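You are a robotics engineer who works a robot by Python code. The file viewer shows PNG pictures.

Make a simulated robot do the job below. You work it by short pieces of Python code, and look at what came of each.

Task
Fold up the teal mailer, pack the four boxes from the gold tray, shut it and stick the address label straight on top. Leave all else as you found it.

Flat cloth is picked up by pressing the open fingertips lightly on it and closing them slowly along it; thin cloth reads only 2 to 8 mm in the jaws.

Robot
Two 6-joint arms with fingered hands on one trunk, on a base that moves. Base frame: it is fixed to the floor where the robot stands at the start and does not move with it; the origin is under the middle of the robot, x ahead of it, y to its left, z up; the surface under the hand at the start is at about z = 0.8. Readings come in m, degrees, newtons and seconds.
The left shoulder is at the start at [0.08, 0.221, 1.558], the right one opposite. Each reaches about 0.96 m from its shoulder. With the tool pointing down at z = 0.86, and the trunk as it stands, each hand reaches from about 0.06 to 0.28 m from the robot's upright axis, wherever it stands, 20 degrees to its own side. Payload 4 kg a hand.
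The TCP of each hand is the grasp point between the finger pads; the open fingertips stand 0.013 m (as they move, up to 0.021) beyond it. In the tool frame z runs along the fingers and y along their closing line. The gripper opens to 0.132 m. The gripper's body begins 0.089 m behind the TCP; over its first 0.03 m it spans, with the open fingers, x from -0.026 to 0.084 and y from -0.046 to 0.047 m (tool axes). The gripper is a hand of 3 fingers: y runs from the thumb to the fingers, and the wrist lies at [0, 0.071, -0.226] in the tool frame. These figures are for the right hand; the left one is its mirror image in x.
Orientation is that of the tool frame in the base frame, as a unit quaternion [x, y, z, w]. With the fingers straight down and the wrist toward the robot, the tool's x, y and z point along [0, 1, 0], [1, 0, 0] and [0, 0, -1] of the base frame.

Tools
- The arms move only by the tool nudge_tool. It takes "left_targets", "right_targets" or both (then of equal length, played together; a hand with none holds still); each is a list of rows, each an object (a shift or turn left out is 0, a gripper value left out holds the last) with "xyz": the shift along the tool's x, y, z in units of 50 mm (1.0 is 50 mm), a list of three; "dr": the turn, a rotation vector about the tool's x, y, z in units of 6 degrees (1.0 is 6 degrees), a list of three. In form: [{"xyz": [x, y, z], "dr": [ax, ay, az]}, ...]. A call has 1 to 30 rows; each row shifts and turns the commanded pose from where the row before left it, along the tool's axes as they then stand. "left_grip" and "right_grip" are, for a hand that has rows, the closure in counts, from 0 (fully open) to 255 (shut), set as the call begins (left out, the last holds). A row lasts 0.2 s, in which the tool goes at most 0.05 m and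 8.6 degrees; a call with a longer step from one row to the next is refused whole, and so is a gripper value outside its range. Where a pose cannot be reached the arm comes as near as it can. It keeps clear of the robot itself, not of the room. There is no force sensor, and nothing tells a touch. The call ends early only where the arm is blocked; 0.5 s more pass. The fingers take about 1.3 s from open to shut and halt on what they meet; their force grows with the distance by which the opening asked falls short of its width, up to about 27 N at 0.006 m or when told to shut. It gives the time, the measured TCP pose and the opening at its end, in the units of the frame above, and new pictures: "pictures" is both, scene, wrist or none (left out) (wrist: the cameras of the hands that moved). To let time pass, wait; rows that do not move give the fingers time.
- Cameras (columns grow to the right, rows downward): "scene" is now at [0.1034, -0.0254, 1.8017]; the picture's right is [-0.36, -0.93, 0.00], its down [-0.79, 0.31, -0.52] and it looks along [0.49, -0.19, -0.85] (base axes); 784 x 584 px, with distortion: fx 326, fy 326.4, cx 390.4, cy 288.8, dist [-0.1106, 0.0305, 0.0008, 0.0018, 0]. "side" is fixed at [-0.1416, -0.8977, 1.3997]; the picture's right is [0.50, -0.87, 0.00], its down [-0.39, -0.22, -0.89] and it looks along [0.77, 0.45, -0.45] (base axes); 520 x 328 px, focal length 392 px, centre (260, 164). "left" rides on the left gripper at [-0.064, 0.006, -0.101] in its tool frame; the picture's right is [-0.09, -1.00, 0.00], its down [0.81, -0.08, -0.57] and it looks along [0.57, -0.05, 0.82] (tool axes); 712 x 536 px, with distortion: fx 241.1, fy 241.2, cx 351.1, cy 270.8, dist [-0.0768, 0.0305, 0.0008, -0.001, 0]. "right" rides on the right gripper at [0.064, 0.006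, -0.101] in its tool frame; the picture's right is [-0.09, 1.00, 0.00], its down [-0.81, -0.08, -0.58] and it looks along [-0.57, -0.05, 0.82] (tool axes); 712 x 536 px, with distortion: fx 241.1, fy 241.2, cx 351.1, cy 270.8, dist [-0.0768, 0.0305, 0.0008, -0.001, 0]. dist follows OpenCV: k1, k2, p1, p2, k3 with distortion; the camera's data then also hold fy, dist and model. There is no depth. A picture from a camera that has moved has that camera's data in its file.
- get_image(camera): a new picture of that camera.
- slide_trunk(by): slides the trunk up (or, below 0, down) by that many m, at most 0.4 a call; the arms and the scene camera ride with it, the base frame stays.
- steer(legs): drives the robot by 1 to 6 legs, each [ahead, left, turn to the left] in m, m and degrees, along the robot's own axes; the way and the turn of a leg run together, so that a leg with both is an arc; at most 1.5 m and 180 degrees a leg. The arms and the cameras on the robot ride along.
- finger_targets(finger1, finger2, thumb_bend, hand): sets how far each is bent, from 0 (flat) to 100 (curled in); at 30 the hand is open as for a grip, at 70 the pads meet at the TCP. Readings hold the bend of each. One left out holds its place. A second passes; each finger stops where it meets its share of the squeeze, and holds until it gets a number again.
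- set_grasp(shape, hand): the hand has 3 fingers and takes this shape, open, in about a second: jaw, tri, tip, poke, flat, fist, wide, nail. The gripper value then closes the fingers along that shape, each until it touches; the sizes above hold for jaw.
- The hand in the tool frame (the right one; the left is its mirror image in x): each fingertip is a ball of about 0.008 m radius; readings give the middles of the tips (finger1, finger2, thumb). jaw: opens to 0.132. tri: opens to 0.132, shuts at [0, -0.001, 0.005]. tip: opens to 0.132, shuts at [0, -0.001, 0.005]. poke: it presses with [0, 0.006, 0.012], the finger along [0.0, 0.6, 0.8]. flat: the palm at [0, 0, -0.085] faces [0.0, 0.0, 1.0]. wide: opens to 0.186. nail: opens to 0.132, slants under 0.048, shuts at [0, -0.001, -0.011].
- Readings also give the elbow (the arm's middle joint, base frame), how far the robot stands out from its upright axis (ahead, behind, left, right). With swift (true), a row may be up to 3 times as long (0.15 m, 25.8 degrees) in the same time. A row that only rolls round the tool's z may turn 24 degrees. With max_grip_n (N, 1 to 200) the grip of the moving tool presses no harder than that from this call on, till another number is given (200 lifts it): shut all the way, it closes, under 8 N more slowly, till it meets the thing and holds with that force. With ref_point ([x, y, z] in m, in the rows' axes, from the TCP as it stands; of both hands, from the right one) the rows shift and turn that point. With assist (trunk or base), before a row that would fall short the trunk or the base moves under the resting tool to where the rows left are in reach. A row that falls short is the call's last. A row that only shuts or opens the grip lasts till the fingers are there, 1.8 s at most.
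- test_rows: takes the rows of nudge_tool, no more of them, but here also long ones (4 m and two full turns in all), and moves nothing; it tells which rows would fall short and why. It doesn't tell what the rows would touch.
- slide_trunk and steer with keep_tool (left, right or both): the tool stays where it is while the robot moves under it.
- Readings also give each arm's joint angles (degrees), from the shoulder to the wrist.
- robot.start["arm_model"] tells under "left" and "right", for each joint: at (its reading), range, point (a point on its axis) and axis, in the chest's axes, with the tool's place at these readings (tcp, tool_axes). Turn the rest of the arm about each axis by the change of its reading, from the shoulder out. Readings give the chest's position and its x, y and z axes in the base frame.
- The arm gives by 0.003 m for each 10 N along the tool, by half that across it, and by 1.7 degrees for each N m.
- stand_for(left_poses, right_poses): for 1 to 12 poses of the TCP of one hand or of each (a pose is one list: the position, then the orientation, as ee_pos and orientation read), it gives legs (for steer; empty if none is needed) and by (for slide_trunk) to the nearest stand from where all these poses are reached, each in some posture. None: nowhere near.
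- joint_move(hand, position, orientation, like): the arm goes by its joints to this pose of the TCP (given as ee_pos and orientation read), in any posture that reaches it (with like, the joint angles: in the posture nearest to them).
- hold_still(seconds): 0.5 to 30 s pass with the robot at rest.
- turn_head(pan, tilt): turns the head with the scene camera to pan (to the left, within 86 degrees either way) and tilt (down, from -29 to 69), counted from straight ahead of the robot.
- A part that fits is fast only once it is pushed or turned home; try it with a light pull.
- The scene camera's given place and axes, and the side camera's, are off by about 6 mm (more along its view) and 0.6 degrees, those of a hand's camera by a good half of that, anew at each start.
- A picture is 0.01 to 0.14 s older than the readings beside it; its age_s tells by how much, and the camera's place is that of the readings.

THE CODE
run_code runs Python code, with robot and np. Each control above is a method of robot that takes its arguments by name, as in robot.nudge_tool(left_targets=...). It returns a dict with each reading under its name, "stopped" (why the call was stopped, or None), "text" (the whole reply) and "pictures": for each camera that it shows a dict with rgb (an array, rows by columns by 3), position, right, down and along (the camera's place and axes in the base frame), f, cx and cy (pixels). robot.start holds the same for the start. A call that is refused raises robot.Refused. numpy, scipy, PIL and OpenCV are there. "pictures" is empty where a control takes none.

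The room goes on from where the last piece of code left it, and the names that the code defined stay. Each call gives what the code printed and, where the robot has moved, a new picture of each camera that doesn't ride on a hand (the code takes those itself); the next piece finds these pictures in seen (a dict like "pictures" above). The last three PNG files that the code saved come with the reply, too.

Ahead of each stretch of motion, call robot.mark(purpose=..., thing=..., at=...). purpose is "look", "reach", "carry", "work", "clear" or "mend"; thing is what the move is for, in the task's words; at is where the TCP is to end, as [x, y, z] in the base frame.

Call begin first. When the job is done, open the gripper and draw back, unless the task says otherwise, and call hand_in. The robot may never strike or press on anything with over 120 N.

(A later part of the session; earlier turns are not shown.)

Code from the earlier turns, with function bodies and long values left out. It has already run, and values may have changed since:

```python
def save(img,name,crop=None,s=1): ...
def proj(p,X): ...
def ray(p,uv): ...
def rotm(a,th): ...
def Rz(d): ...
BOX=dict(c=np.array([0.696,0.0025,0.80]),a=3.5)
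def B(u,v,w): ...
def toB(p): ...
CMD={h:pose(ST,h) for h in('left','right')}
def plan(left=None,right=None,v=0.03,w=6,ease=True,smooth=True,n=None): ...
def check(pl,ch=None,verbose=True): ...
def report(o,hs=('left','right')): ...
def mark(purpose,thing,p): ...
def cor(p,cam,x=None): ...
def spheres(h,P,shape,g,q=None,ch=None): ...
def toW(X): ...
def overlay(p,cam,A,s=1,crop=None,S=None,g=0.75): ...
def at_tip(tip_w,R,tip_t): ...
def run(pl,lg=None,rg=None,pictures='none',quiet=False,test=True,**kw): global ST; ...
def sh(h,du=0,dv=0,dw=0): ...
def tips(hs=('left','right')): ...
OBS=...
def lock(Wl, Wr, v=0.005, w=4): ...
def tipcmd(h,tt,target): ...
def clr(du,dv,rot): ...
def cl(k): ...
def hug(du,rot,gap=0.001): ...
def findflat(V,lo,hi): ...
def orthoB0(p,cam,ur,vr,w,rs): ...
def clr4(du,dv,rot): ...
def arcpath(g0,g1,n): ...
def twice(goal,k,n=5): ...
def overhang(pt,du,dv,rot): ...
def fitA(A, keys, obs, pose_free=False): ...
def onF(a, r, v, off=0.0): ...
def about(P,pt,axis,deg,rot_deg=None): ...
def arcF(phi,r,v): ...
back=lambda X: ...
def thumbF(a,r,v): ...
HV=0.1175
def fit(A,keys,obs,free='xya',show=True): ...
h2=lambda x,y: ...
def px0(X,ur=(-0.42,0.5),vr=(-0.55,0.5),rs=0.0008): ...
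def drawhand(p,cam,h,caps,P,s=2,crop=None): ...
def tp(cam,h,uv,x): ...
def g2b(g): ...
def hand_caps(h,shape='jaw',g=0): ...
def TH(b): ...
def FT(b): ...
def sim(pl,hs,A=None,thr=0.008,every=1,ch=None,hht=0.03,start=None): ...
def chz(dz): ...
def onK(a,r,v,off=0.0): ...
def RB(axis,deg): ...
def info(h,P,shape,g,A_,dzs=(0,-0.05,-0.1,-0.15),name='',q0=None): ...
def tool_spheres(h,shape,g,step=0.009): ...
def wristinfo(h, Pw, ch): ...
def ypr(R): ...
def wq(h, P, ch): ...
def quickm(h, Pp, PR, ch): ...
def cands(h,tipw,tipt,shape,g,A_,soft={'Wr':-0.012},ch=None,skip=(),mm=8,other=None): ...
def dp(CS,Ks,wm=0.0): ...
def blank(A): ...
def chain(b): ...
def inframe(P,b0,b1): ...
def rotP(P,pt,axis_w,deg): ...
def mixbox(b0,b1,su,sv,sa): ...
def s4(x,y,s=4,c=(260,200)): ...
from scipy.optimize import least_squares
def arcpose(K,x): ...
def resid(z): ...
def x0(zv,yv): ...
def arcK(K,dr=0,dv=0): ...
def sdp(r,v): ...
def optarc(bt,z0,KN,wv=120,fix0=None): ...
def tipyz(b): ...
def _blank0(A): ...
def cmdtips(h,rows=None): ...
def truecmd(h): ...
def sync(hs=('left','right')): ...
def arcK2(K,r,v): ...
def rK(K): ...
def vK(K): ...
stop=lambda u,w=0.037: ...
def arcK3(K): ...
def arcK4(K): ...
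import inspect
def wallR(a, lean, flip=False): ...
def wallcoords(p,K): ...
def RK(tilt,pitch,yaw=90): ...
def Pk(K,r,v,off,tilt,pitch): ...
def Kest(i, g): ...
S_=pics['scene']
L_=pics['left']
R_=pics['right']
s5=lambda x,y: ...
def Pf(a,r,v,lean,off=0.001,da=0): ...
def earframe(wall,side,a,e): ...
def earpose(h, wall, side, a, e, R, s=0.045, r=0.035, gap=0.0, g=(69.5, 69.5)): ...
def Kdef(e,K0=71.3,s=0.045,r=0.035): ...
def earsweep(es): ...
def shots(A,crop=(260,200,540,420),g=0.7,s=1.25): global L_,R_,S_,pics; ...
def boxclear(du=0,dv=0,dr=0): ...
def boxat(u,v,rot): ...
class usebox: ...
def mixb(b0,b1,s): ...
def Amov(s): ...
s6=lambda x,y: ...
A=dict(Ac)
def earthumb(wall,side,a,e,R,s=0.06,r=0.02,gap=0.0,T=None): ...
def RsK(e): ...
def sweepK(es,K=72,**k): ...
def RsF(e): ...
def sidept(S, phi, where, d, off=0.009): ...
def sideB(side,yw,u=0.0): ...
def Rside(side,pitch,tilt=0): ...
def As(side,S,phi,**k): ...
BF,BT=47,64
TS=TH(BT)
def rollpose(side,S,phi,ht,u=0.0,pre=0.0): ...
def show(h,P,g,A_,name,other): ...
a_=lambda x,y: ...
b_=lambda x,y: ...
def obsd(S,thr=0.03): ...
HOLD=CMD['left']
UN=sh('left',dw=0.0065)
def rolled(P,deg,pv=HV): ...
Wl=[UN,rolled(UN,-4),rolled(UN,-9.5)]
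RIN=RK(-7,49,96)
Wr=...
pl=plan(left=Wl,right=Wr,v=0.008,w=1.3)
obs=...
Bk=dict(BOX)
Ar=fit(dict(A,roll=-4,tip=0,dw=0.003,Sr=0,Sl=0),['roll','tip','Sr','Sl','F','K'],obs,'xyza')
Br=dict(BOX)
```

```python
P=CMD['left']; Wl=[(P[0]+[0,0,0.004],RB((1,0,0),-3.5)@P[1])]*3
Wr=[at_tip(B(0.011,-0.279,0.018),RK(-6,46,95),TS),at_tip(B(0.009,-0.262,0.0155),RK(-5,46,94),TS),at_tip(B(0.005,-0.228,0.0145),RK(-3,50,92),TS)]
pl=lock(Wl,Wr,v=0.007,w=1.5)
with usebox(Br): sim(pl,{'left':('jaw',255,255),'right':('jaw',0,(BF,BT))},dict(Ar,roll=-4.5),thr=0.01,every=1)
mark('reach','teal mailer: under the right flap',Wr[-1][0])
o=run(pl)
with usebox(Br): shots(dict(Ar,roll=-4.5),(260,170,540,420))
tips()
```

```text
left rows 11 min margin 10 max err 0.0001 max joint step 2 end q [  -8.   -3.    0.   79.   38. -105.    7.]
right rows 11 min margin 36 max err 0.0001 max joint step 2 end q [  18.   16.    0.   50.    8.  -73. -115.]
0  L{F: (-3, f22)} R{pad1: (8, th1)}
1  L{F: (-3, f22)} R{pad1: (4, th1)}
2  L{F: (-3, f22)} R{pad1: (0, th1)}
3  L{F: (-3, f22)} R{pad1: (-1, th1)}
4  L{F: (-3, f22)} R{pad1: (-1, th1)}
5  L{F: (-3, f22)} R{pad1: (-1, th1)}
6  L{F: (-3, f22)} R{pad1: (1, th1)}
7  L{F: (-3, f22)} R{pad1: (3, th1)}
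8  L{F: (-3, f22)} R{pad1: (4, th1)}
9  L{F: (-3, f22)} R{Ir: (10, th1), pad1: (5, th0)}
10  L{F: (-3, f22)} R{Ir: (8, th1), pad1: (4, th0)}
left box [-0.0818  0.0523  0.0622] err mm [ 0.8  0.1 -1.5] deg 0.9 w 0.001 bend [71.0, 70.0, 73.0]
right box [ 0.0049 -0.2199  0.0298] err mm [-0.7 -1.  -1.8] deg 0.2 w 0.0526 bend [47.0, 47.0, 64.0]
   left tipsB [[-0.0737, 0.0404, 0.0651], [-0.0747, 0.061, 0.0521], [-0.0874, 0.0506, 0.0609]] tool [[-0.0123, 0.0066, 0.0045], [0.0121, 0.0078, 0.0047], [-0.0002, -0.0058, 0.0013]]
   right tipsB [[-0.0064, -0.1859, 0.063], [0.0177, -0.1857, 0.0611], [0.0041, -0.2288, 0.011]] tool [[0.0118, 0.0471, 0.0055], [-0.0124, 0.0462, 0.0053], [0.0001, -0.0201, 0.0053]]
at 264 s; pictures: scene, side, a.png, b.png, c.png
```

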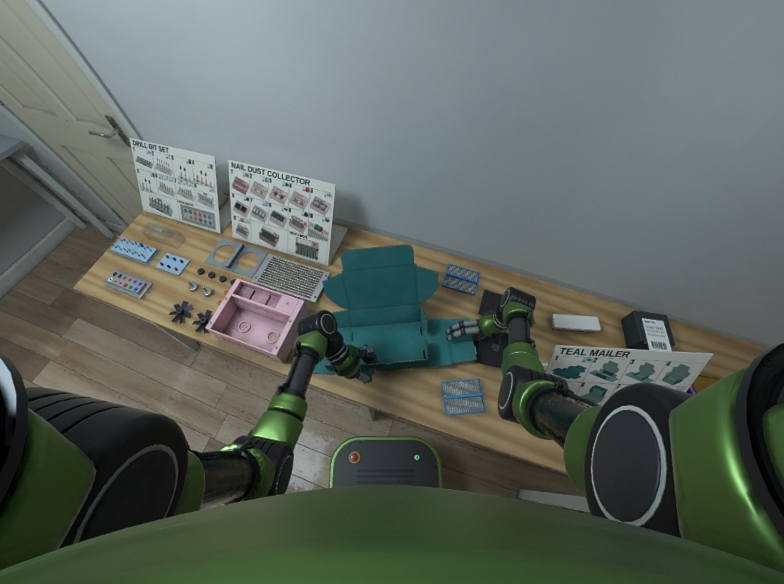

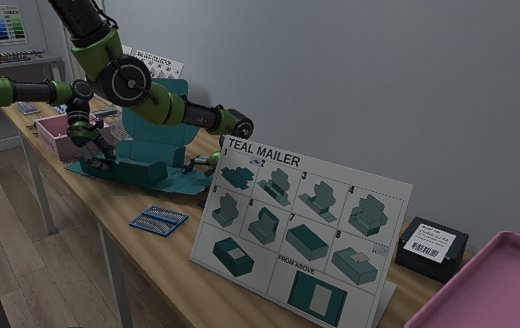

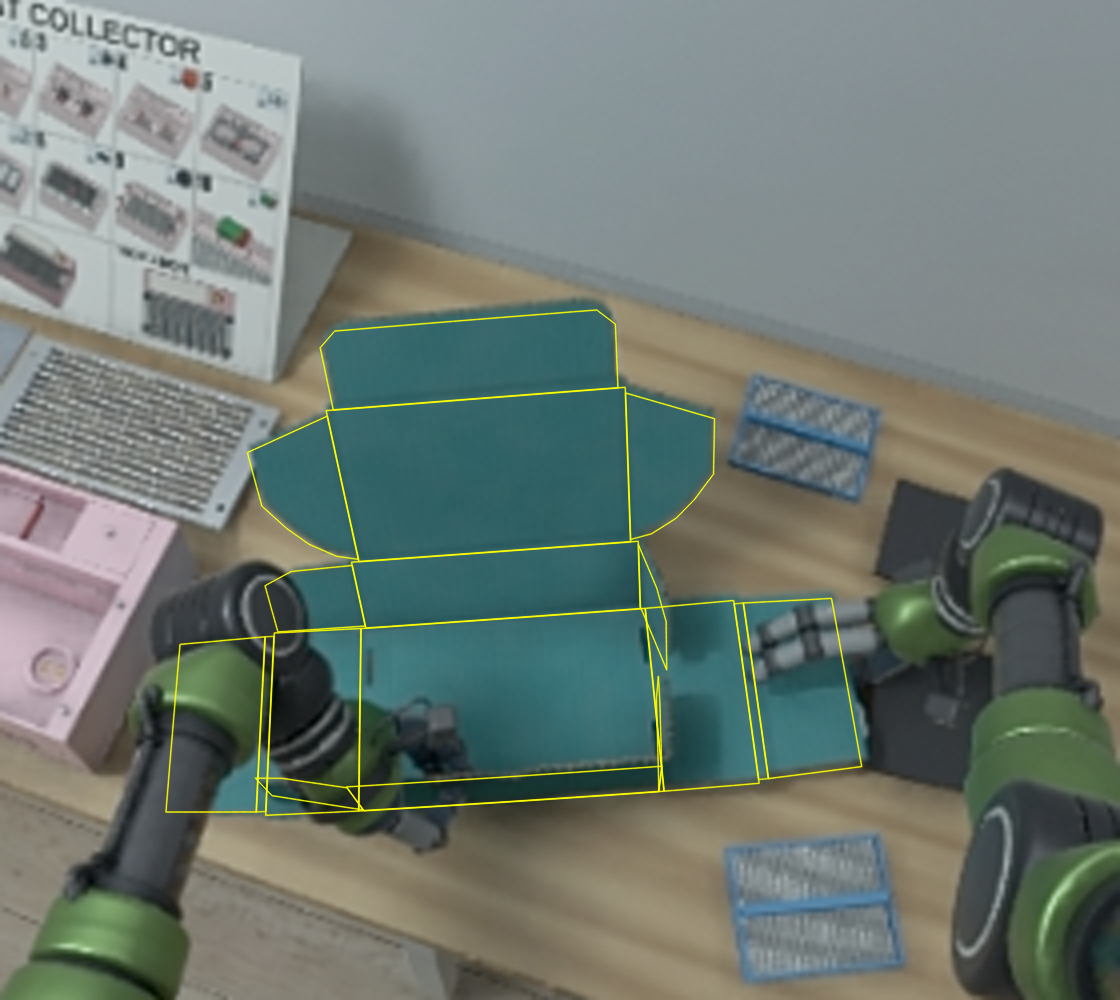

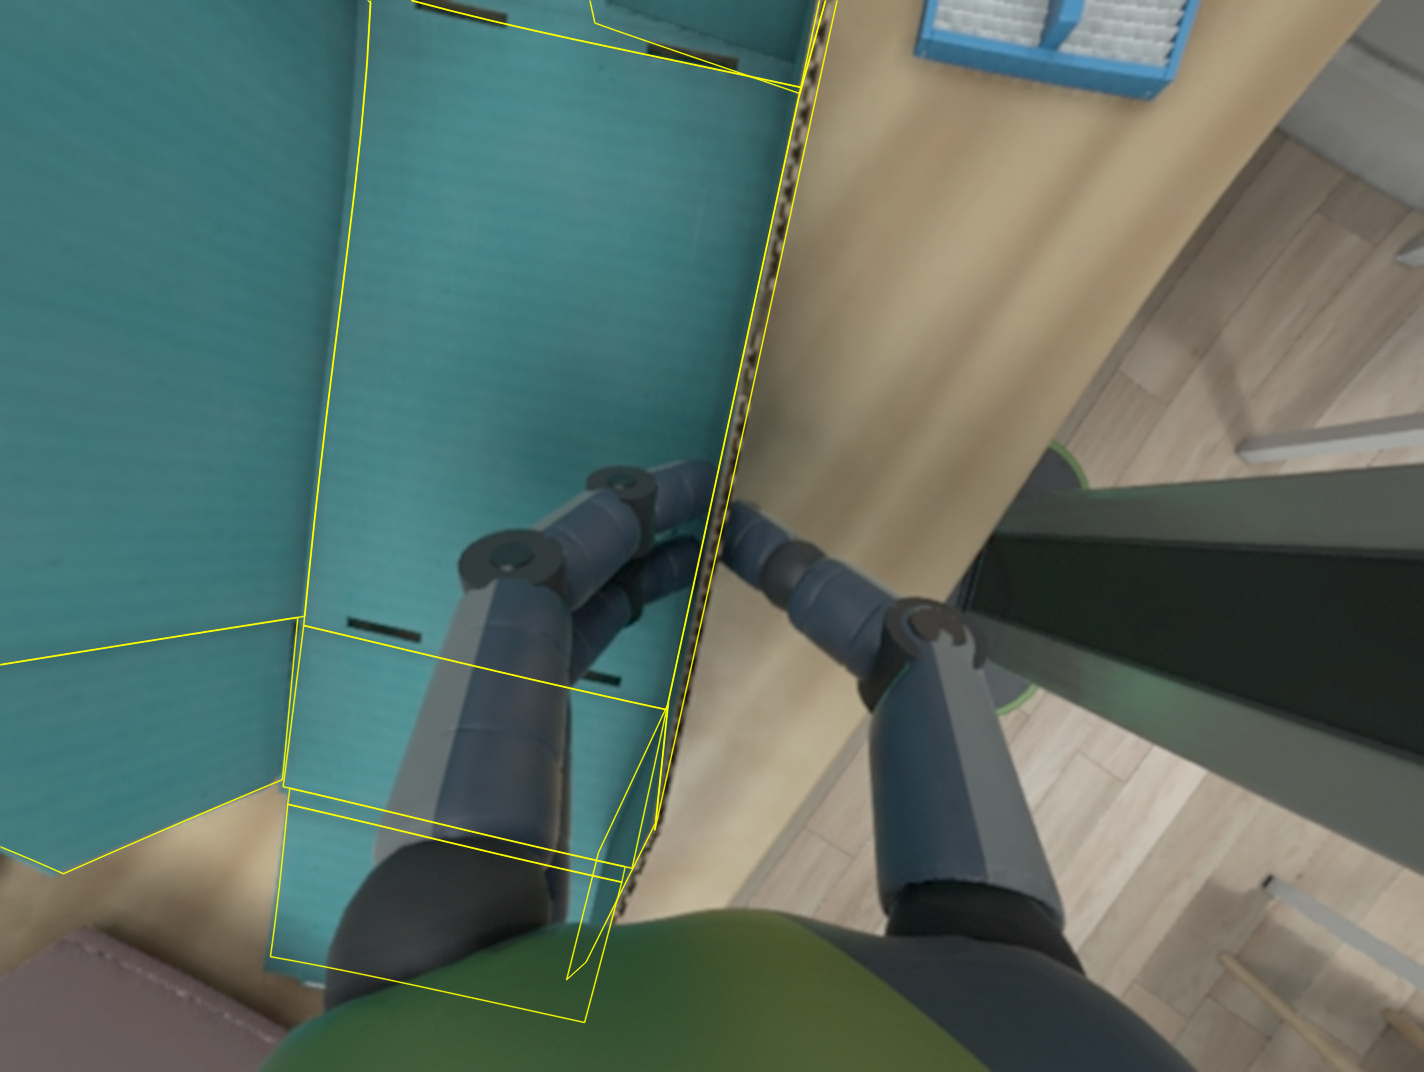

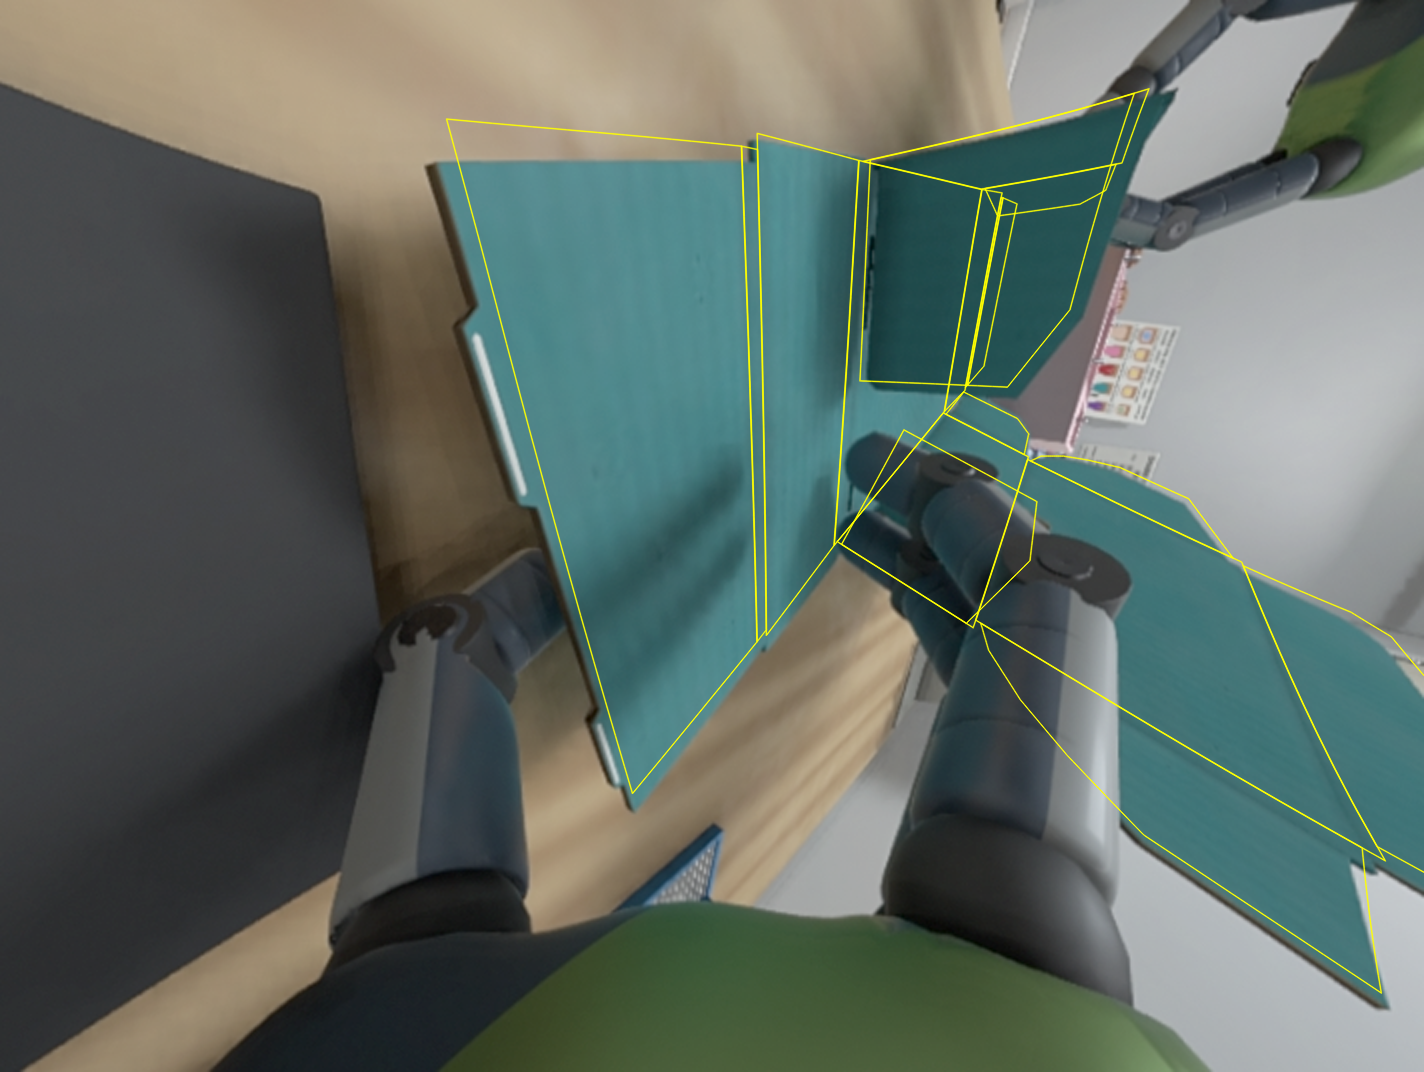

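```python
HOLD2=(HOLD[0]+Rz(BOX['a'])@[0,0.001,-0.001],RB((1,0,0),-4)@HOLD[1])
Wl=[(rolled(UN,-4)[0],RB((1,0,0),-6.5)@HOLD[1]),(UN[0]+Rz(BOX['a'])@[0,0.001,0],HOLD2[1]),HOLD2]
Wr=[at_tip(B(0.004,-0.232,0.019),RK(-2,52,91),TS),at_tip(sideB('r',sidept(16,3,'I',0.04),0.002),Rside('r',54),TS),at_tip(sideB('r',sidept(22,6,'I',0.04),0.0),Rside('r',55),TS)]
pl=lock(Wl,Wr,v=0.005,w=2)
sim(pl,{'left':('jaw',255,255),'right':('jaw',0,(BF,BT))},None,every=2)
mark('work','teal mailer: raise the right side wall',Wr[-1][0])
o=run(pl)
shots(As('r',22,6),(260,170,540,420)); tips()
```

```text
left rows 10 min margin 10 max err 0.0002 max joint step 2 end q [ -15.   -2.    0.   76.   33. -101.   14.]
right rows 10 min margin 38 max err 0.0001 max joint step 2 end q [  21.   13.    0.   58.   14.  -77. -118.]
1  R{pad1: (5, th0)}
3  R{pad1: (6, th0)}
5  R{pad1: (11, th0)}
7  R{pad1: (18, th0)}
left box [-0.0813  0.0434  0.0472] err mm [ 1.3 -0.4  6.6] deg 0.5 w 0.0021 bend [71.0, 70.0, 74.0]
right box [-0.0009 -0.2229  0.0567] err mm [-0.9  0.6 -1.3] deg 0.4 w 0.0513 bend [47.0, 47.0, 64.0]
   left tipsB [[-0.0731, 0.0313, 0.0485], [-0.0732, 0.0539, 0.038], [-0.0869, 0.042, 0.0456]] tool [[-0.0123, 0.0066, 0.0045], [0.0125, 0.0087, 0.0051], [-0.0002, -0.0058, 0.0013]]
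   right tipsB [[-0.0126, -0.1912, 0.0919], [0.0116, -0.192, 0.0913], [-0.001, -0.231, 0.0388]] tool [[0.0118, 0.0471, 0.0055], [-0.0124, 0.0462, 0.0053], [0.0001, -0.0192, 0.0037]]
at 266 s; pictures: scene, side, a.png, b.png, c.png
```

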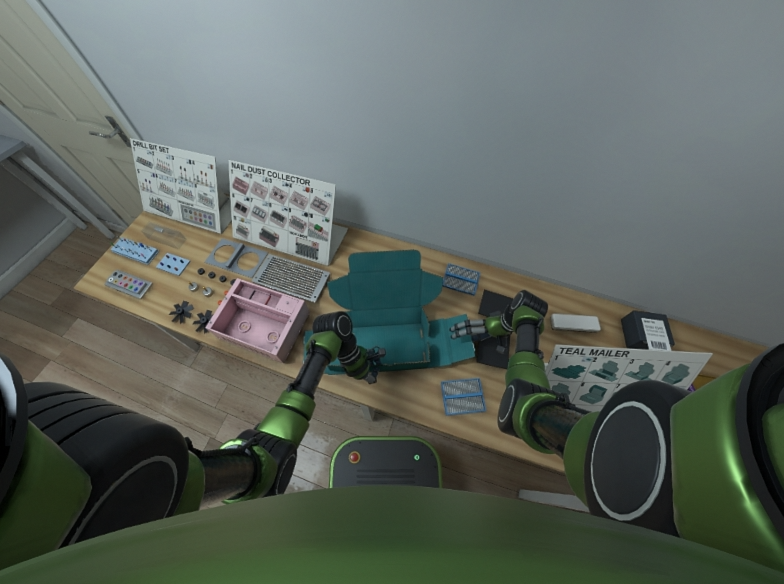

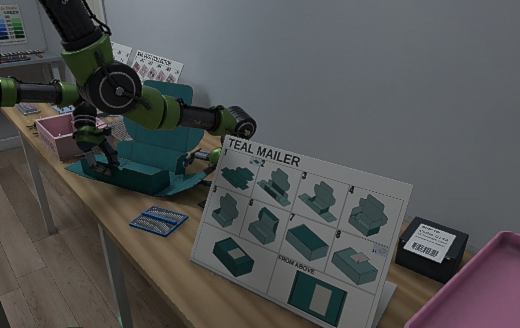

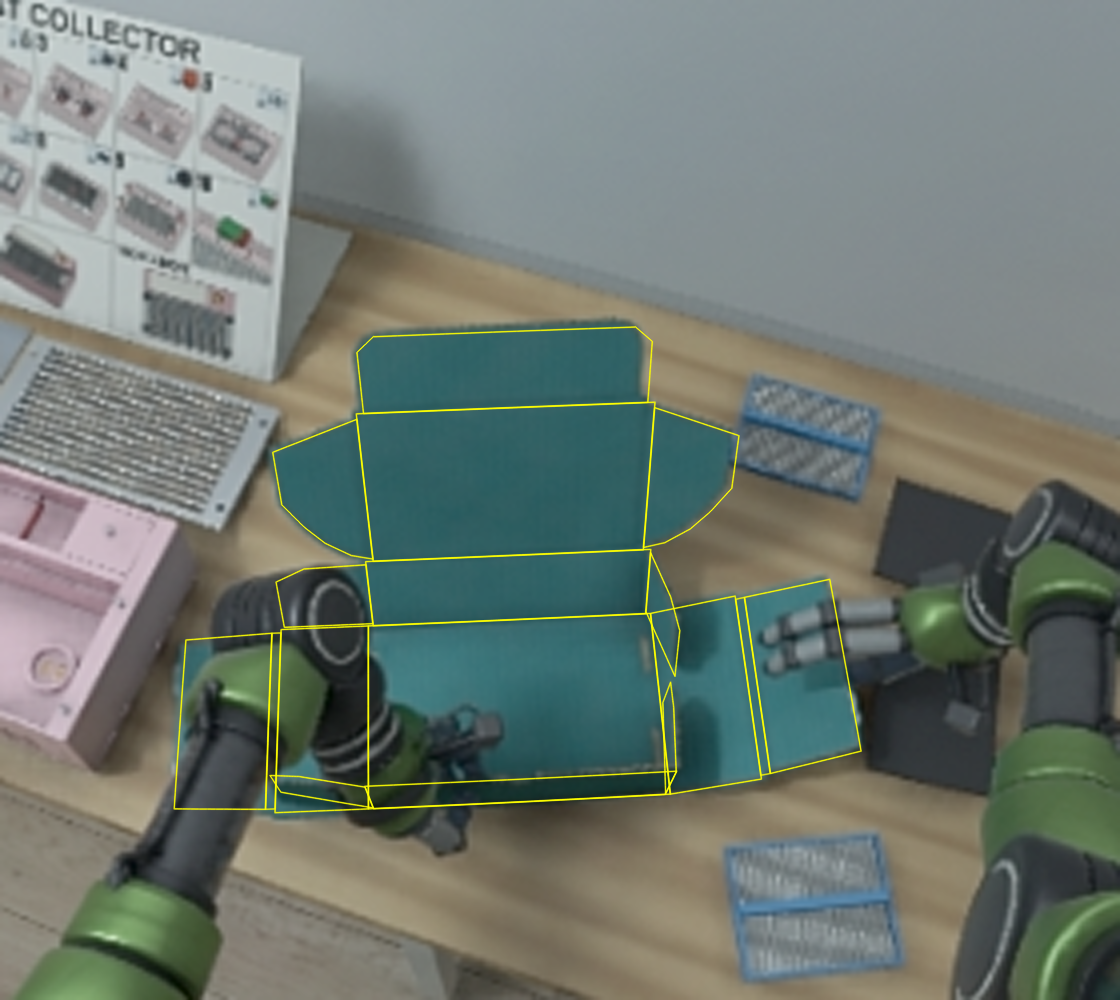

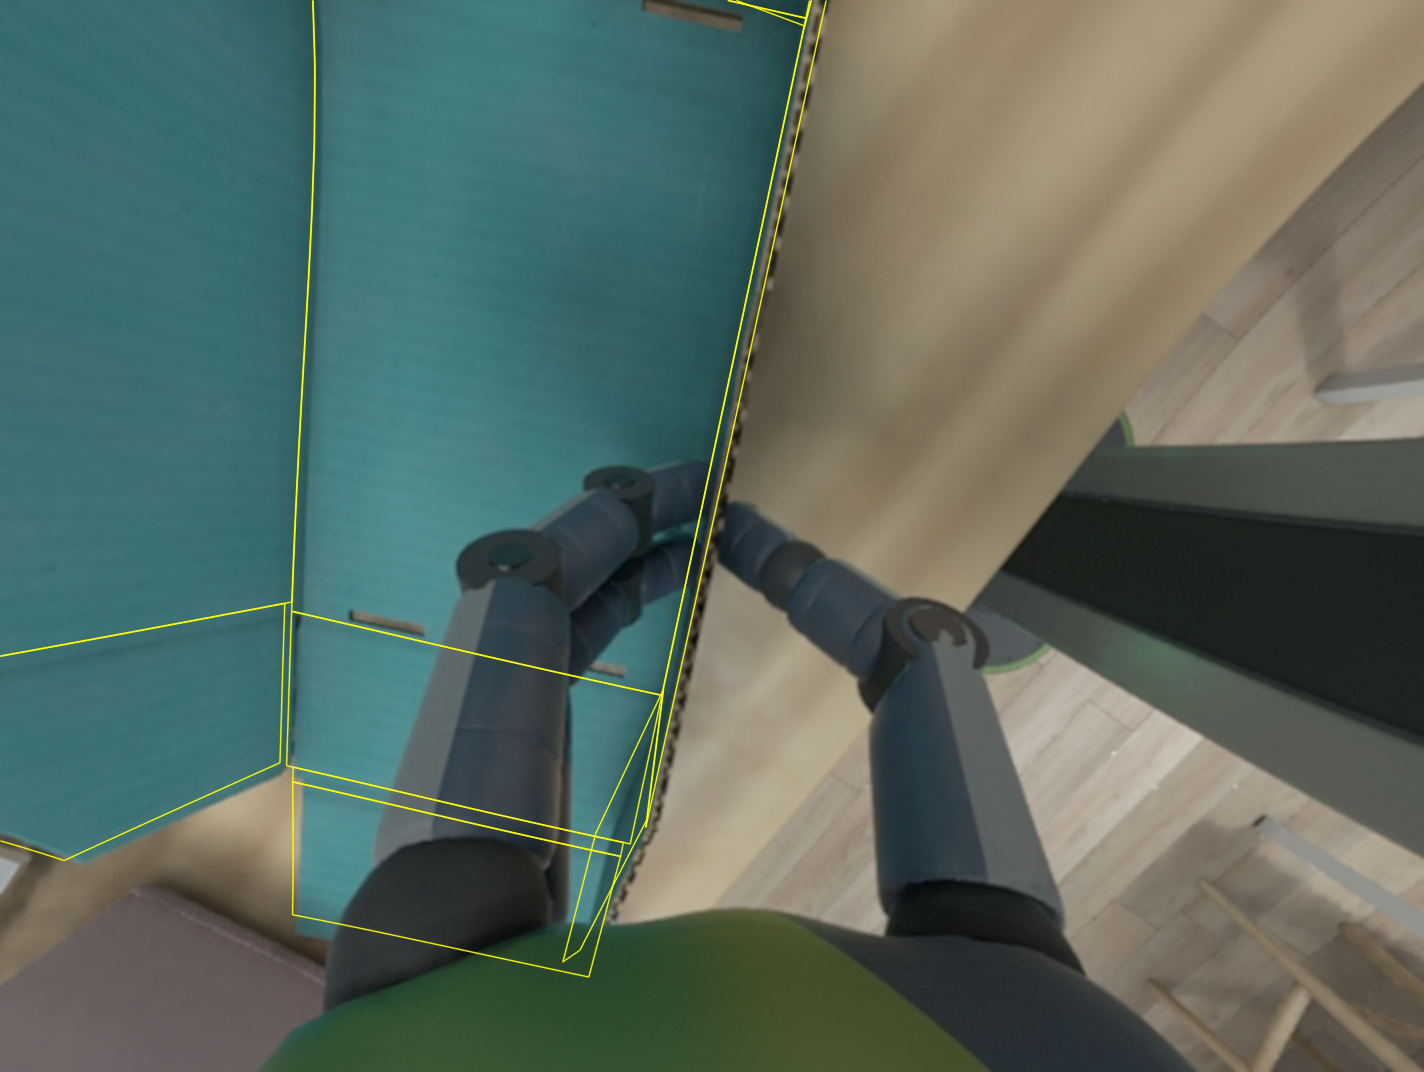

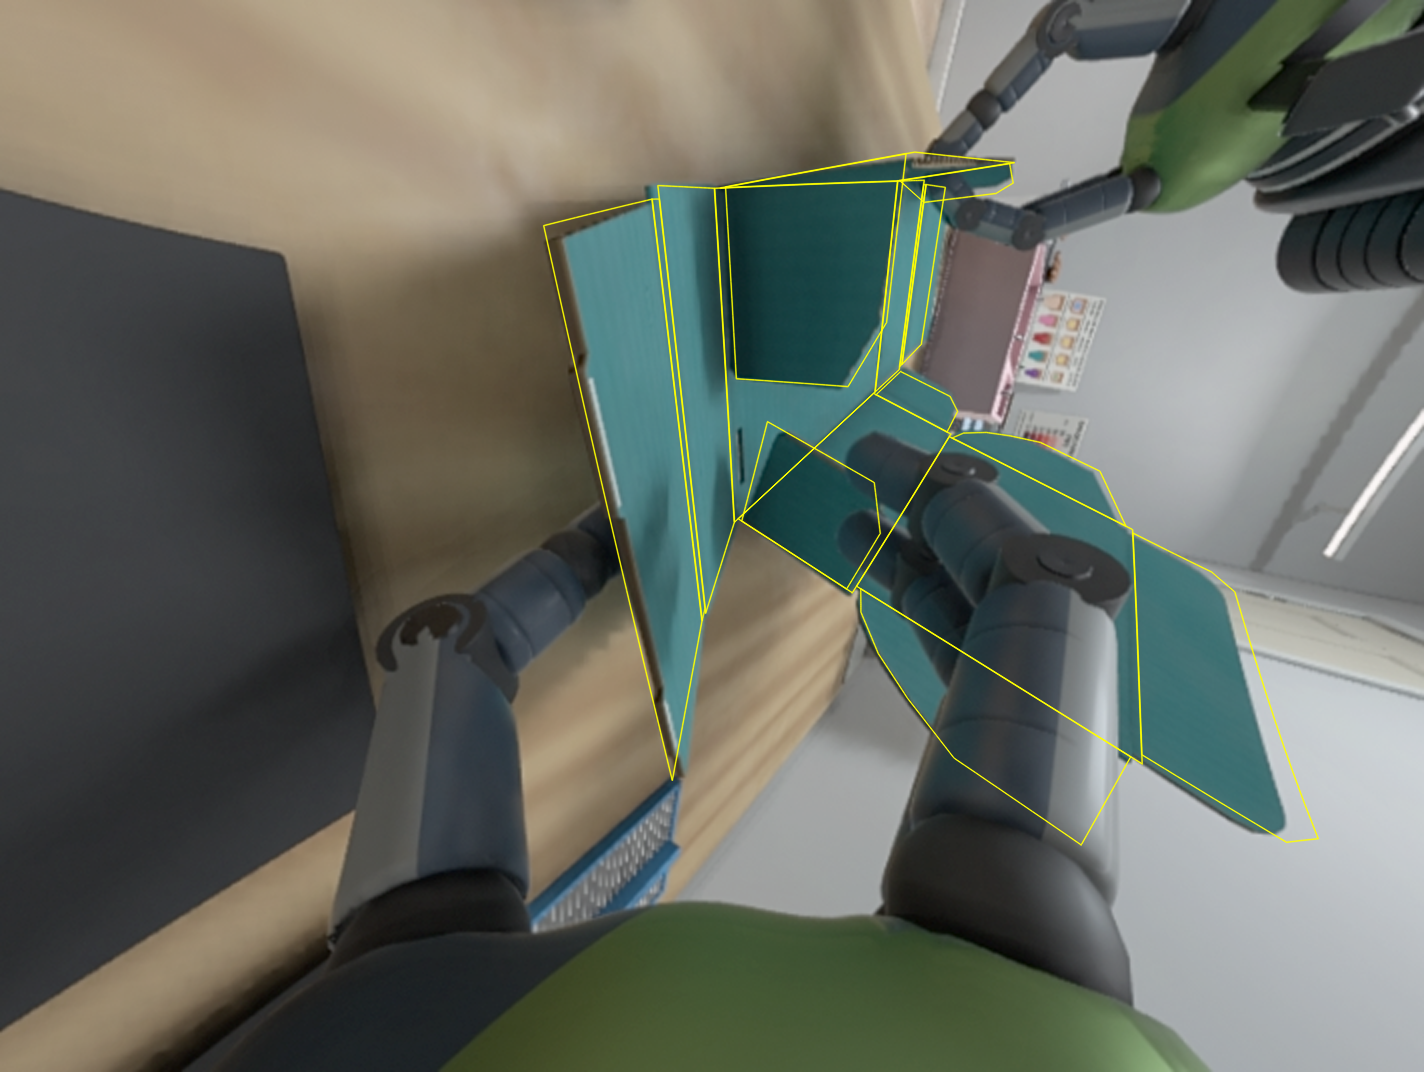

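```python
BOX['c']=B(-0.001,0.0015,0)
KS=((32,11,57),(45,17,60),(58,25,64),(70,32,68),(80,42,72))
W=[at_tip(sideB('r',sidept(S,phi,'I',0.04)),Rside('r',p),TS) for S,phi,p in KS]
pl=plan(right=W,v=0.01,w=3)
sim(pl,{'left':('jaw',255,255),'right':('jaw',0,(BF,BT))},None,every=2)
o=run(pl); report(o)
shots(As('r',80,42),(260,170,540,420)); tips()
```

```text
right rows 17 min margin 26 max err 0.0002 max joint step 2 end q [  13.    7.    0.   70.   31.  -87. -110.]
right box [-0.0022 -0.1162  0.1345] err mm [-2.2 -3.2 -1.2] deg 0.2 w 0.0561 bend [47.0, 47.0, 62.0]
left box [-0.0803  0.0419  0.0471] err mm [ 1.3 -0.4  6.5] deg 0.6 w 0.0023 bend [71.0, 70.0, 74.0]
right box [-0.0022 -0.1162  0.1345] err mm [-2.2 -3.2 -1.2] deg 0.2 w 0.0561 bend [47.0, 47.0, 62.0]
   left tipsB [[-0.0722, 0.0303, 0.049], [-0.0723, 0.0521, 0.0388], [-0.0859, 0.0405, 0.0455]] tool [[-0.0121, 0.0067, 0.0037], [0.0119, 0.0086, 0.0044], [-0.0002, -0.0058, 0.0013]]
   right tipsB [[-0.0139, -0.0963, 0.1775], [0.0103, -0.0968, 0.1767], [-0.0016, -0.1188, 0.1104]] tool [[0.0118, 0.0471, 0.0055], [-0.0124, 0.0462, 0.0053], [-0.0006, -0.0236, 0.0051]]
at 270 s; pictures: scene, side, a.png, b.png, c.png
```

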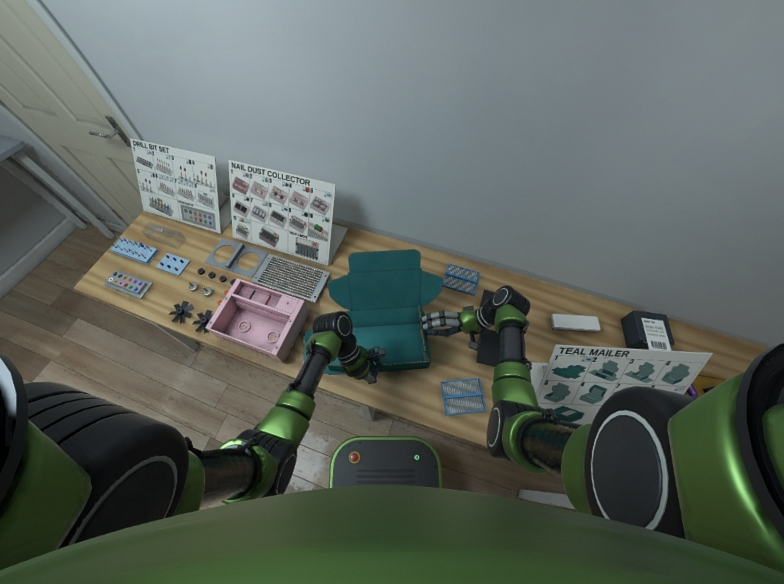

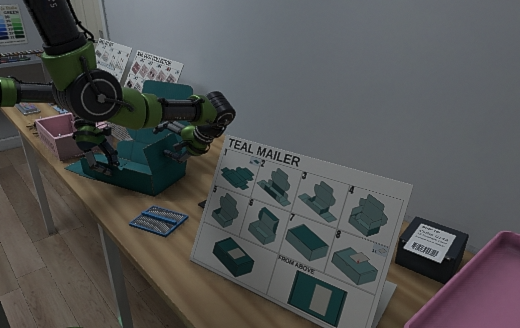

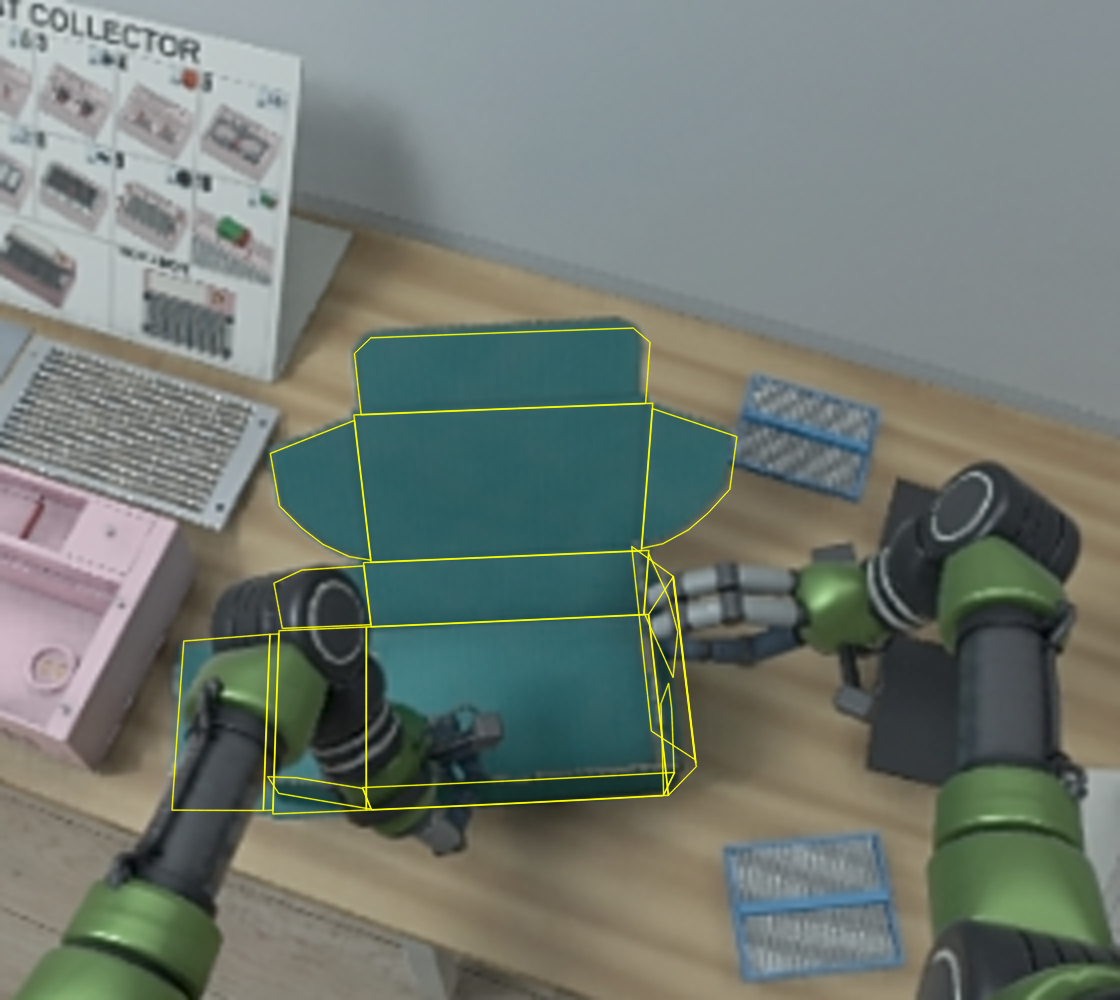

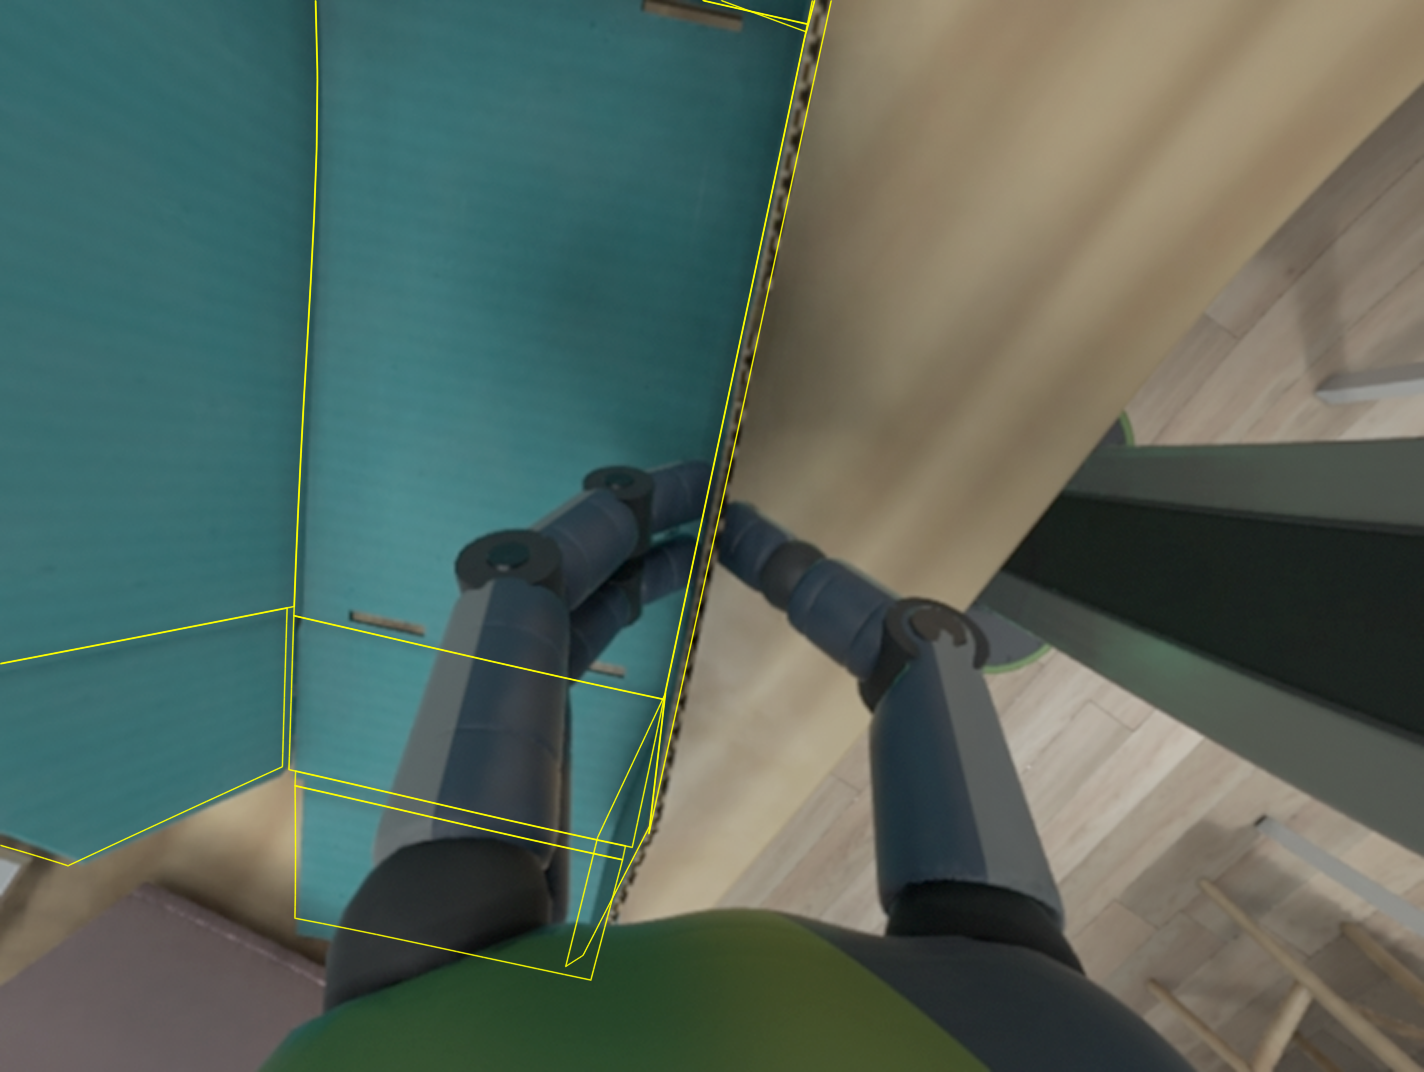

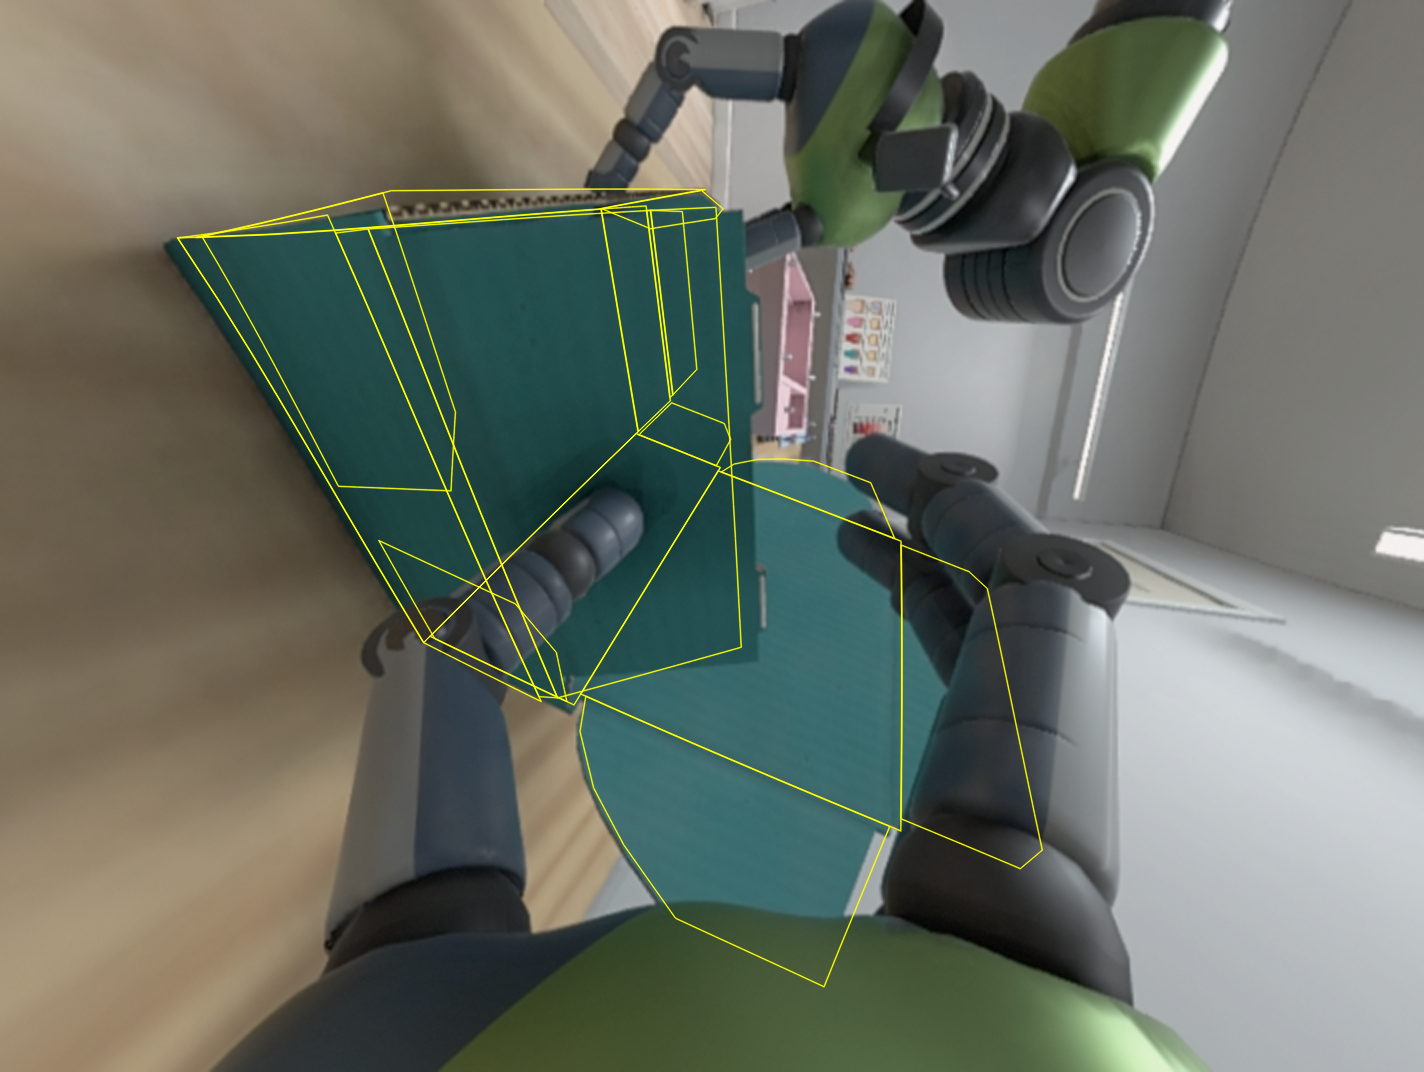

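```python
def fitside(side,obs,S,phi,extra=(),free='',A0=None):
    c0=BOX['c'].copy(); a0=BOX['a']; nf=len(free); A0=A0 or A
    def setp(x):
        d=dict(zip(free,x[:nf])); BOX['c']=c0+np.array([d.get('x',0),d.get('y',0),d.get('z',0)]); BOX['a']=a0+d.get('a',0)
        A2=dict(A0,**{'S'+side:x[nf],'P'+side:x[nf+1]/2,'I'+side:x[nf+1]/2}); A2.update(zip(extra,x[nf+2:])); return A2
    def res(x):
        Pn=blank(setp(x)); r=[]
        for c,p,f,uv in obs:
            q=cor(p,c); uv=np.array(uv,float)
            if len(f)==2: r.append(proj(q,toW(Pn[f[0]][f[1]]))-uv)
            else:
                a,b=toW(Pn[f[0]][f[1]]),toW(Pn[f[0]][f[2]]); t,v=ray(q,[uv]); n=np.cross(a-t,b-t); n/=np.linalg.norm(n); r.append(np.array([n@v[0]*q['f']]))
        return np.concatenate(r)
    s=least_squares(res,np.r_[np.zeros(nf),S,phi,[A0.get(k,0.) for k in extra]],x_scale=[0.001 if f!='a' else 0.3 for f in free]+[1]*(2+len(extra)),loss='soft_l1',f_scale=2)
    A2=setp(s.x); print('S,phi,extra',s.x[nf:].round(1),'shift',s.x[:nf].round(4),'res',s.fun.round(1)); return A2
obs=[('right',R_,('Ir',1),h2(741,211)),('right',R_,('Ir',2),h2(758,660)),('right',R_,('Sr',1),h2(380,211)),('right',R_,('Sr',2),h2(569,676)),('right',R_,('Sr',0),h2(168,241))]
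Ac=fitside('r',obs,88,25)
save(np.hstack([overlay(R_,'right',None,3,(60,70,400,380),g=0.5),overlay(R_,'right',Ac,3,(60,70,400,380),g=0.5)])[:, :1800],'a.png')
print(blank(Ac)['Ir'].round(4))
```

```text
S,phi,extra [89.3 18.8] shift [] res [ 3.5 -3.6  0.9 -0.4  0.1  0.4 -4.9  0.9  4.5 -1.8]
[[-0.074  -0.1173  0.0799]
 [-0.071  -0.0951  0.1479]
 [ 0.071  -0.0951  0.1479]
 [ 0.074  -0.1173  0.0799]]
at 270 s; pictures: a.png
```

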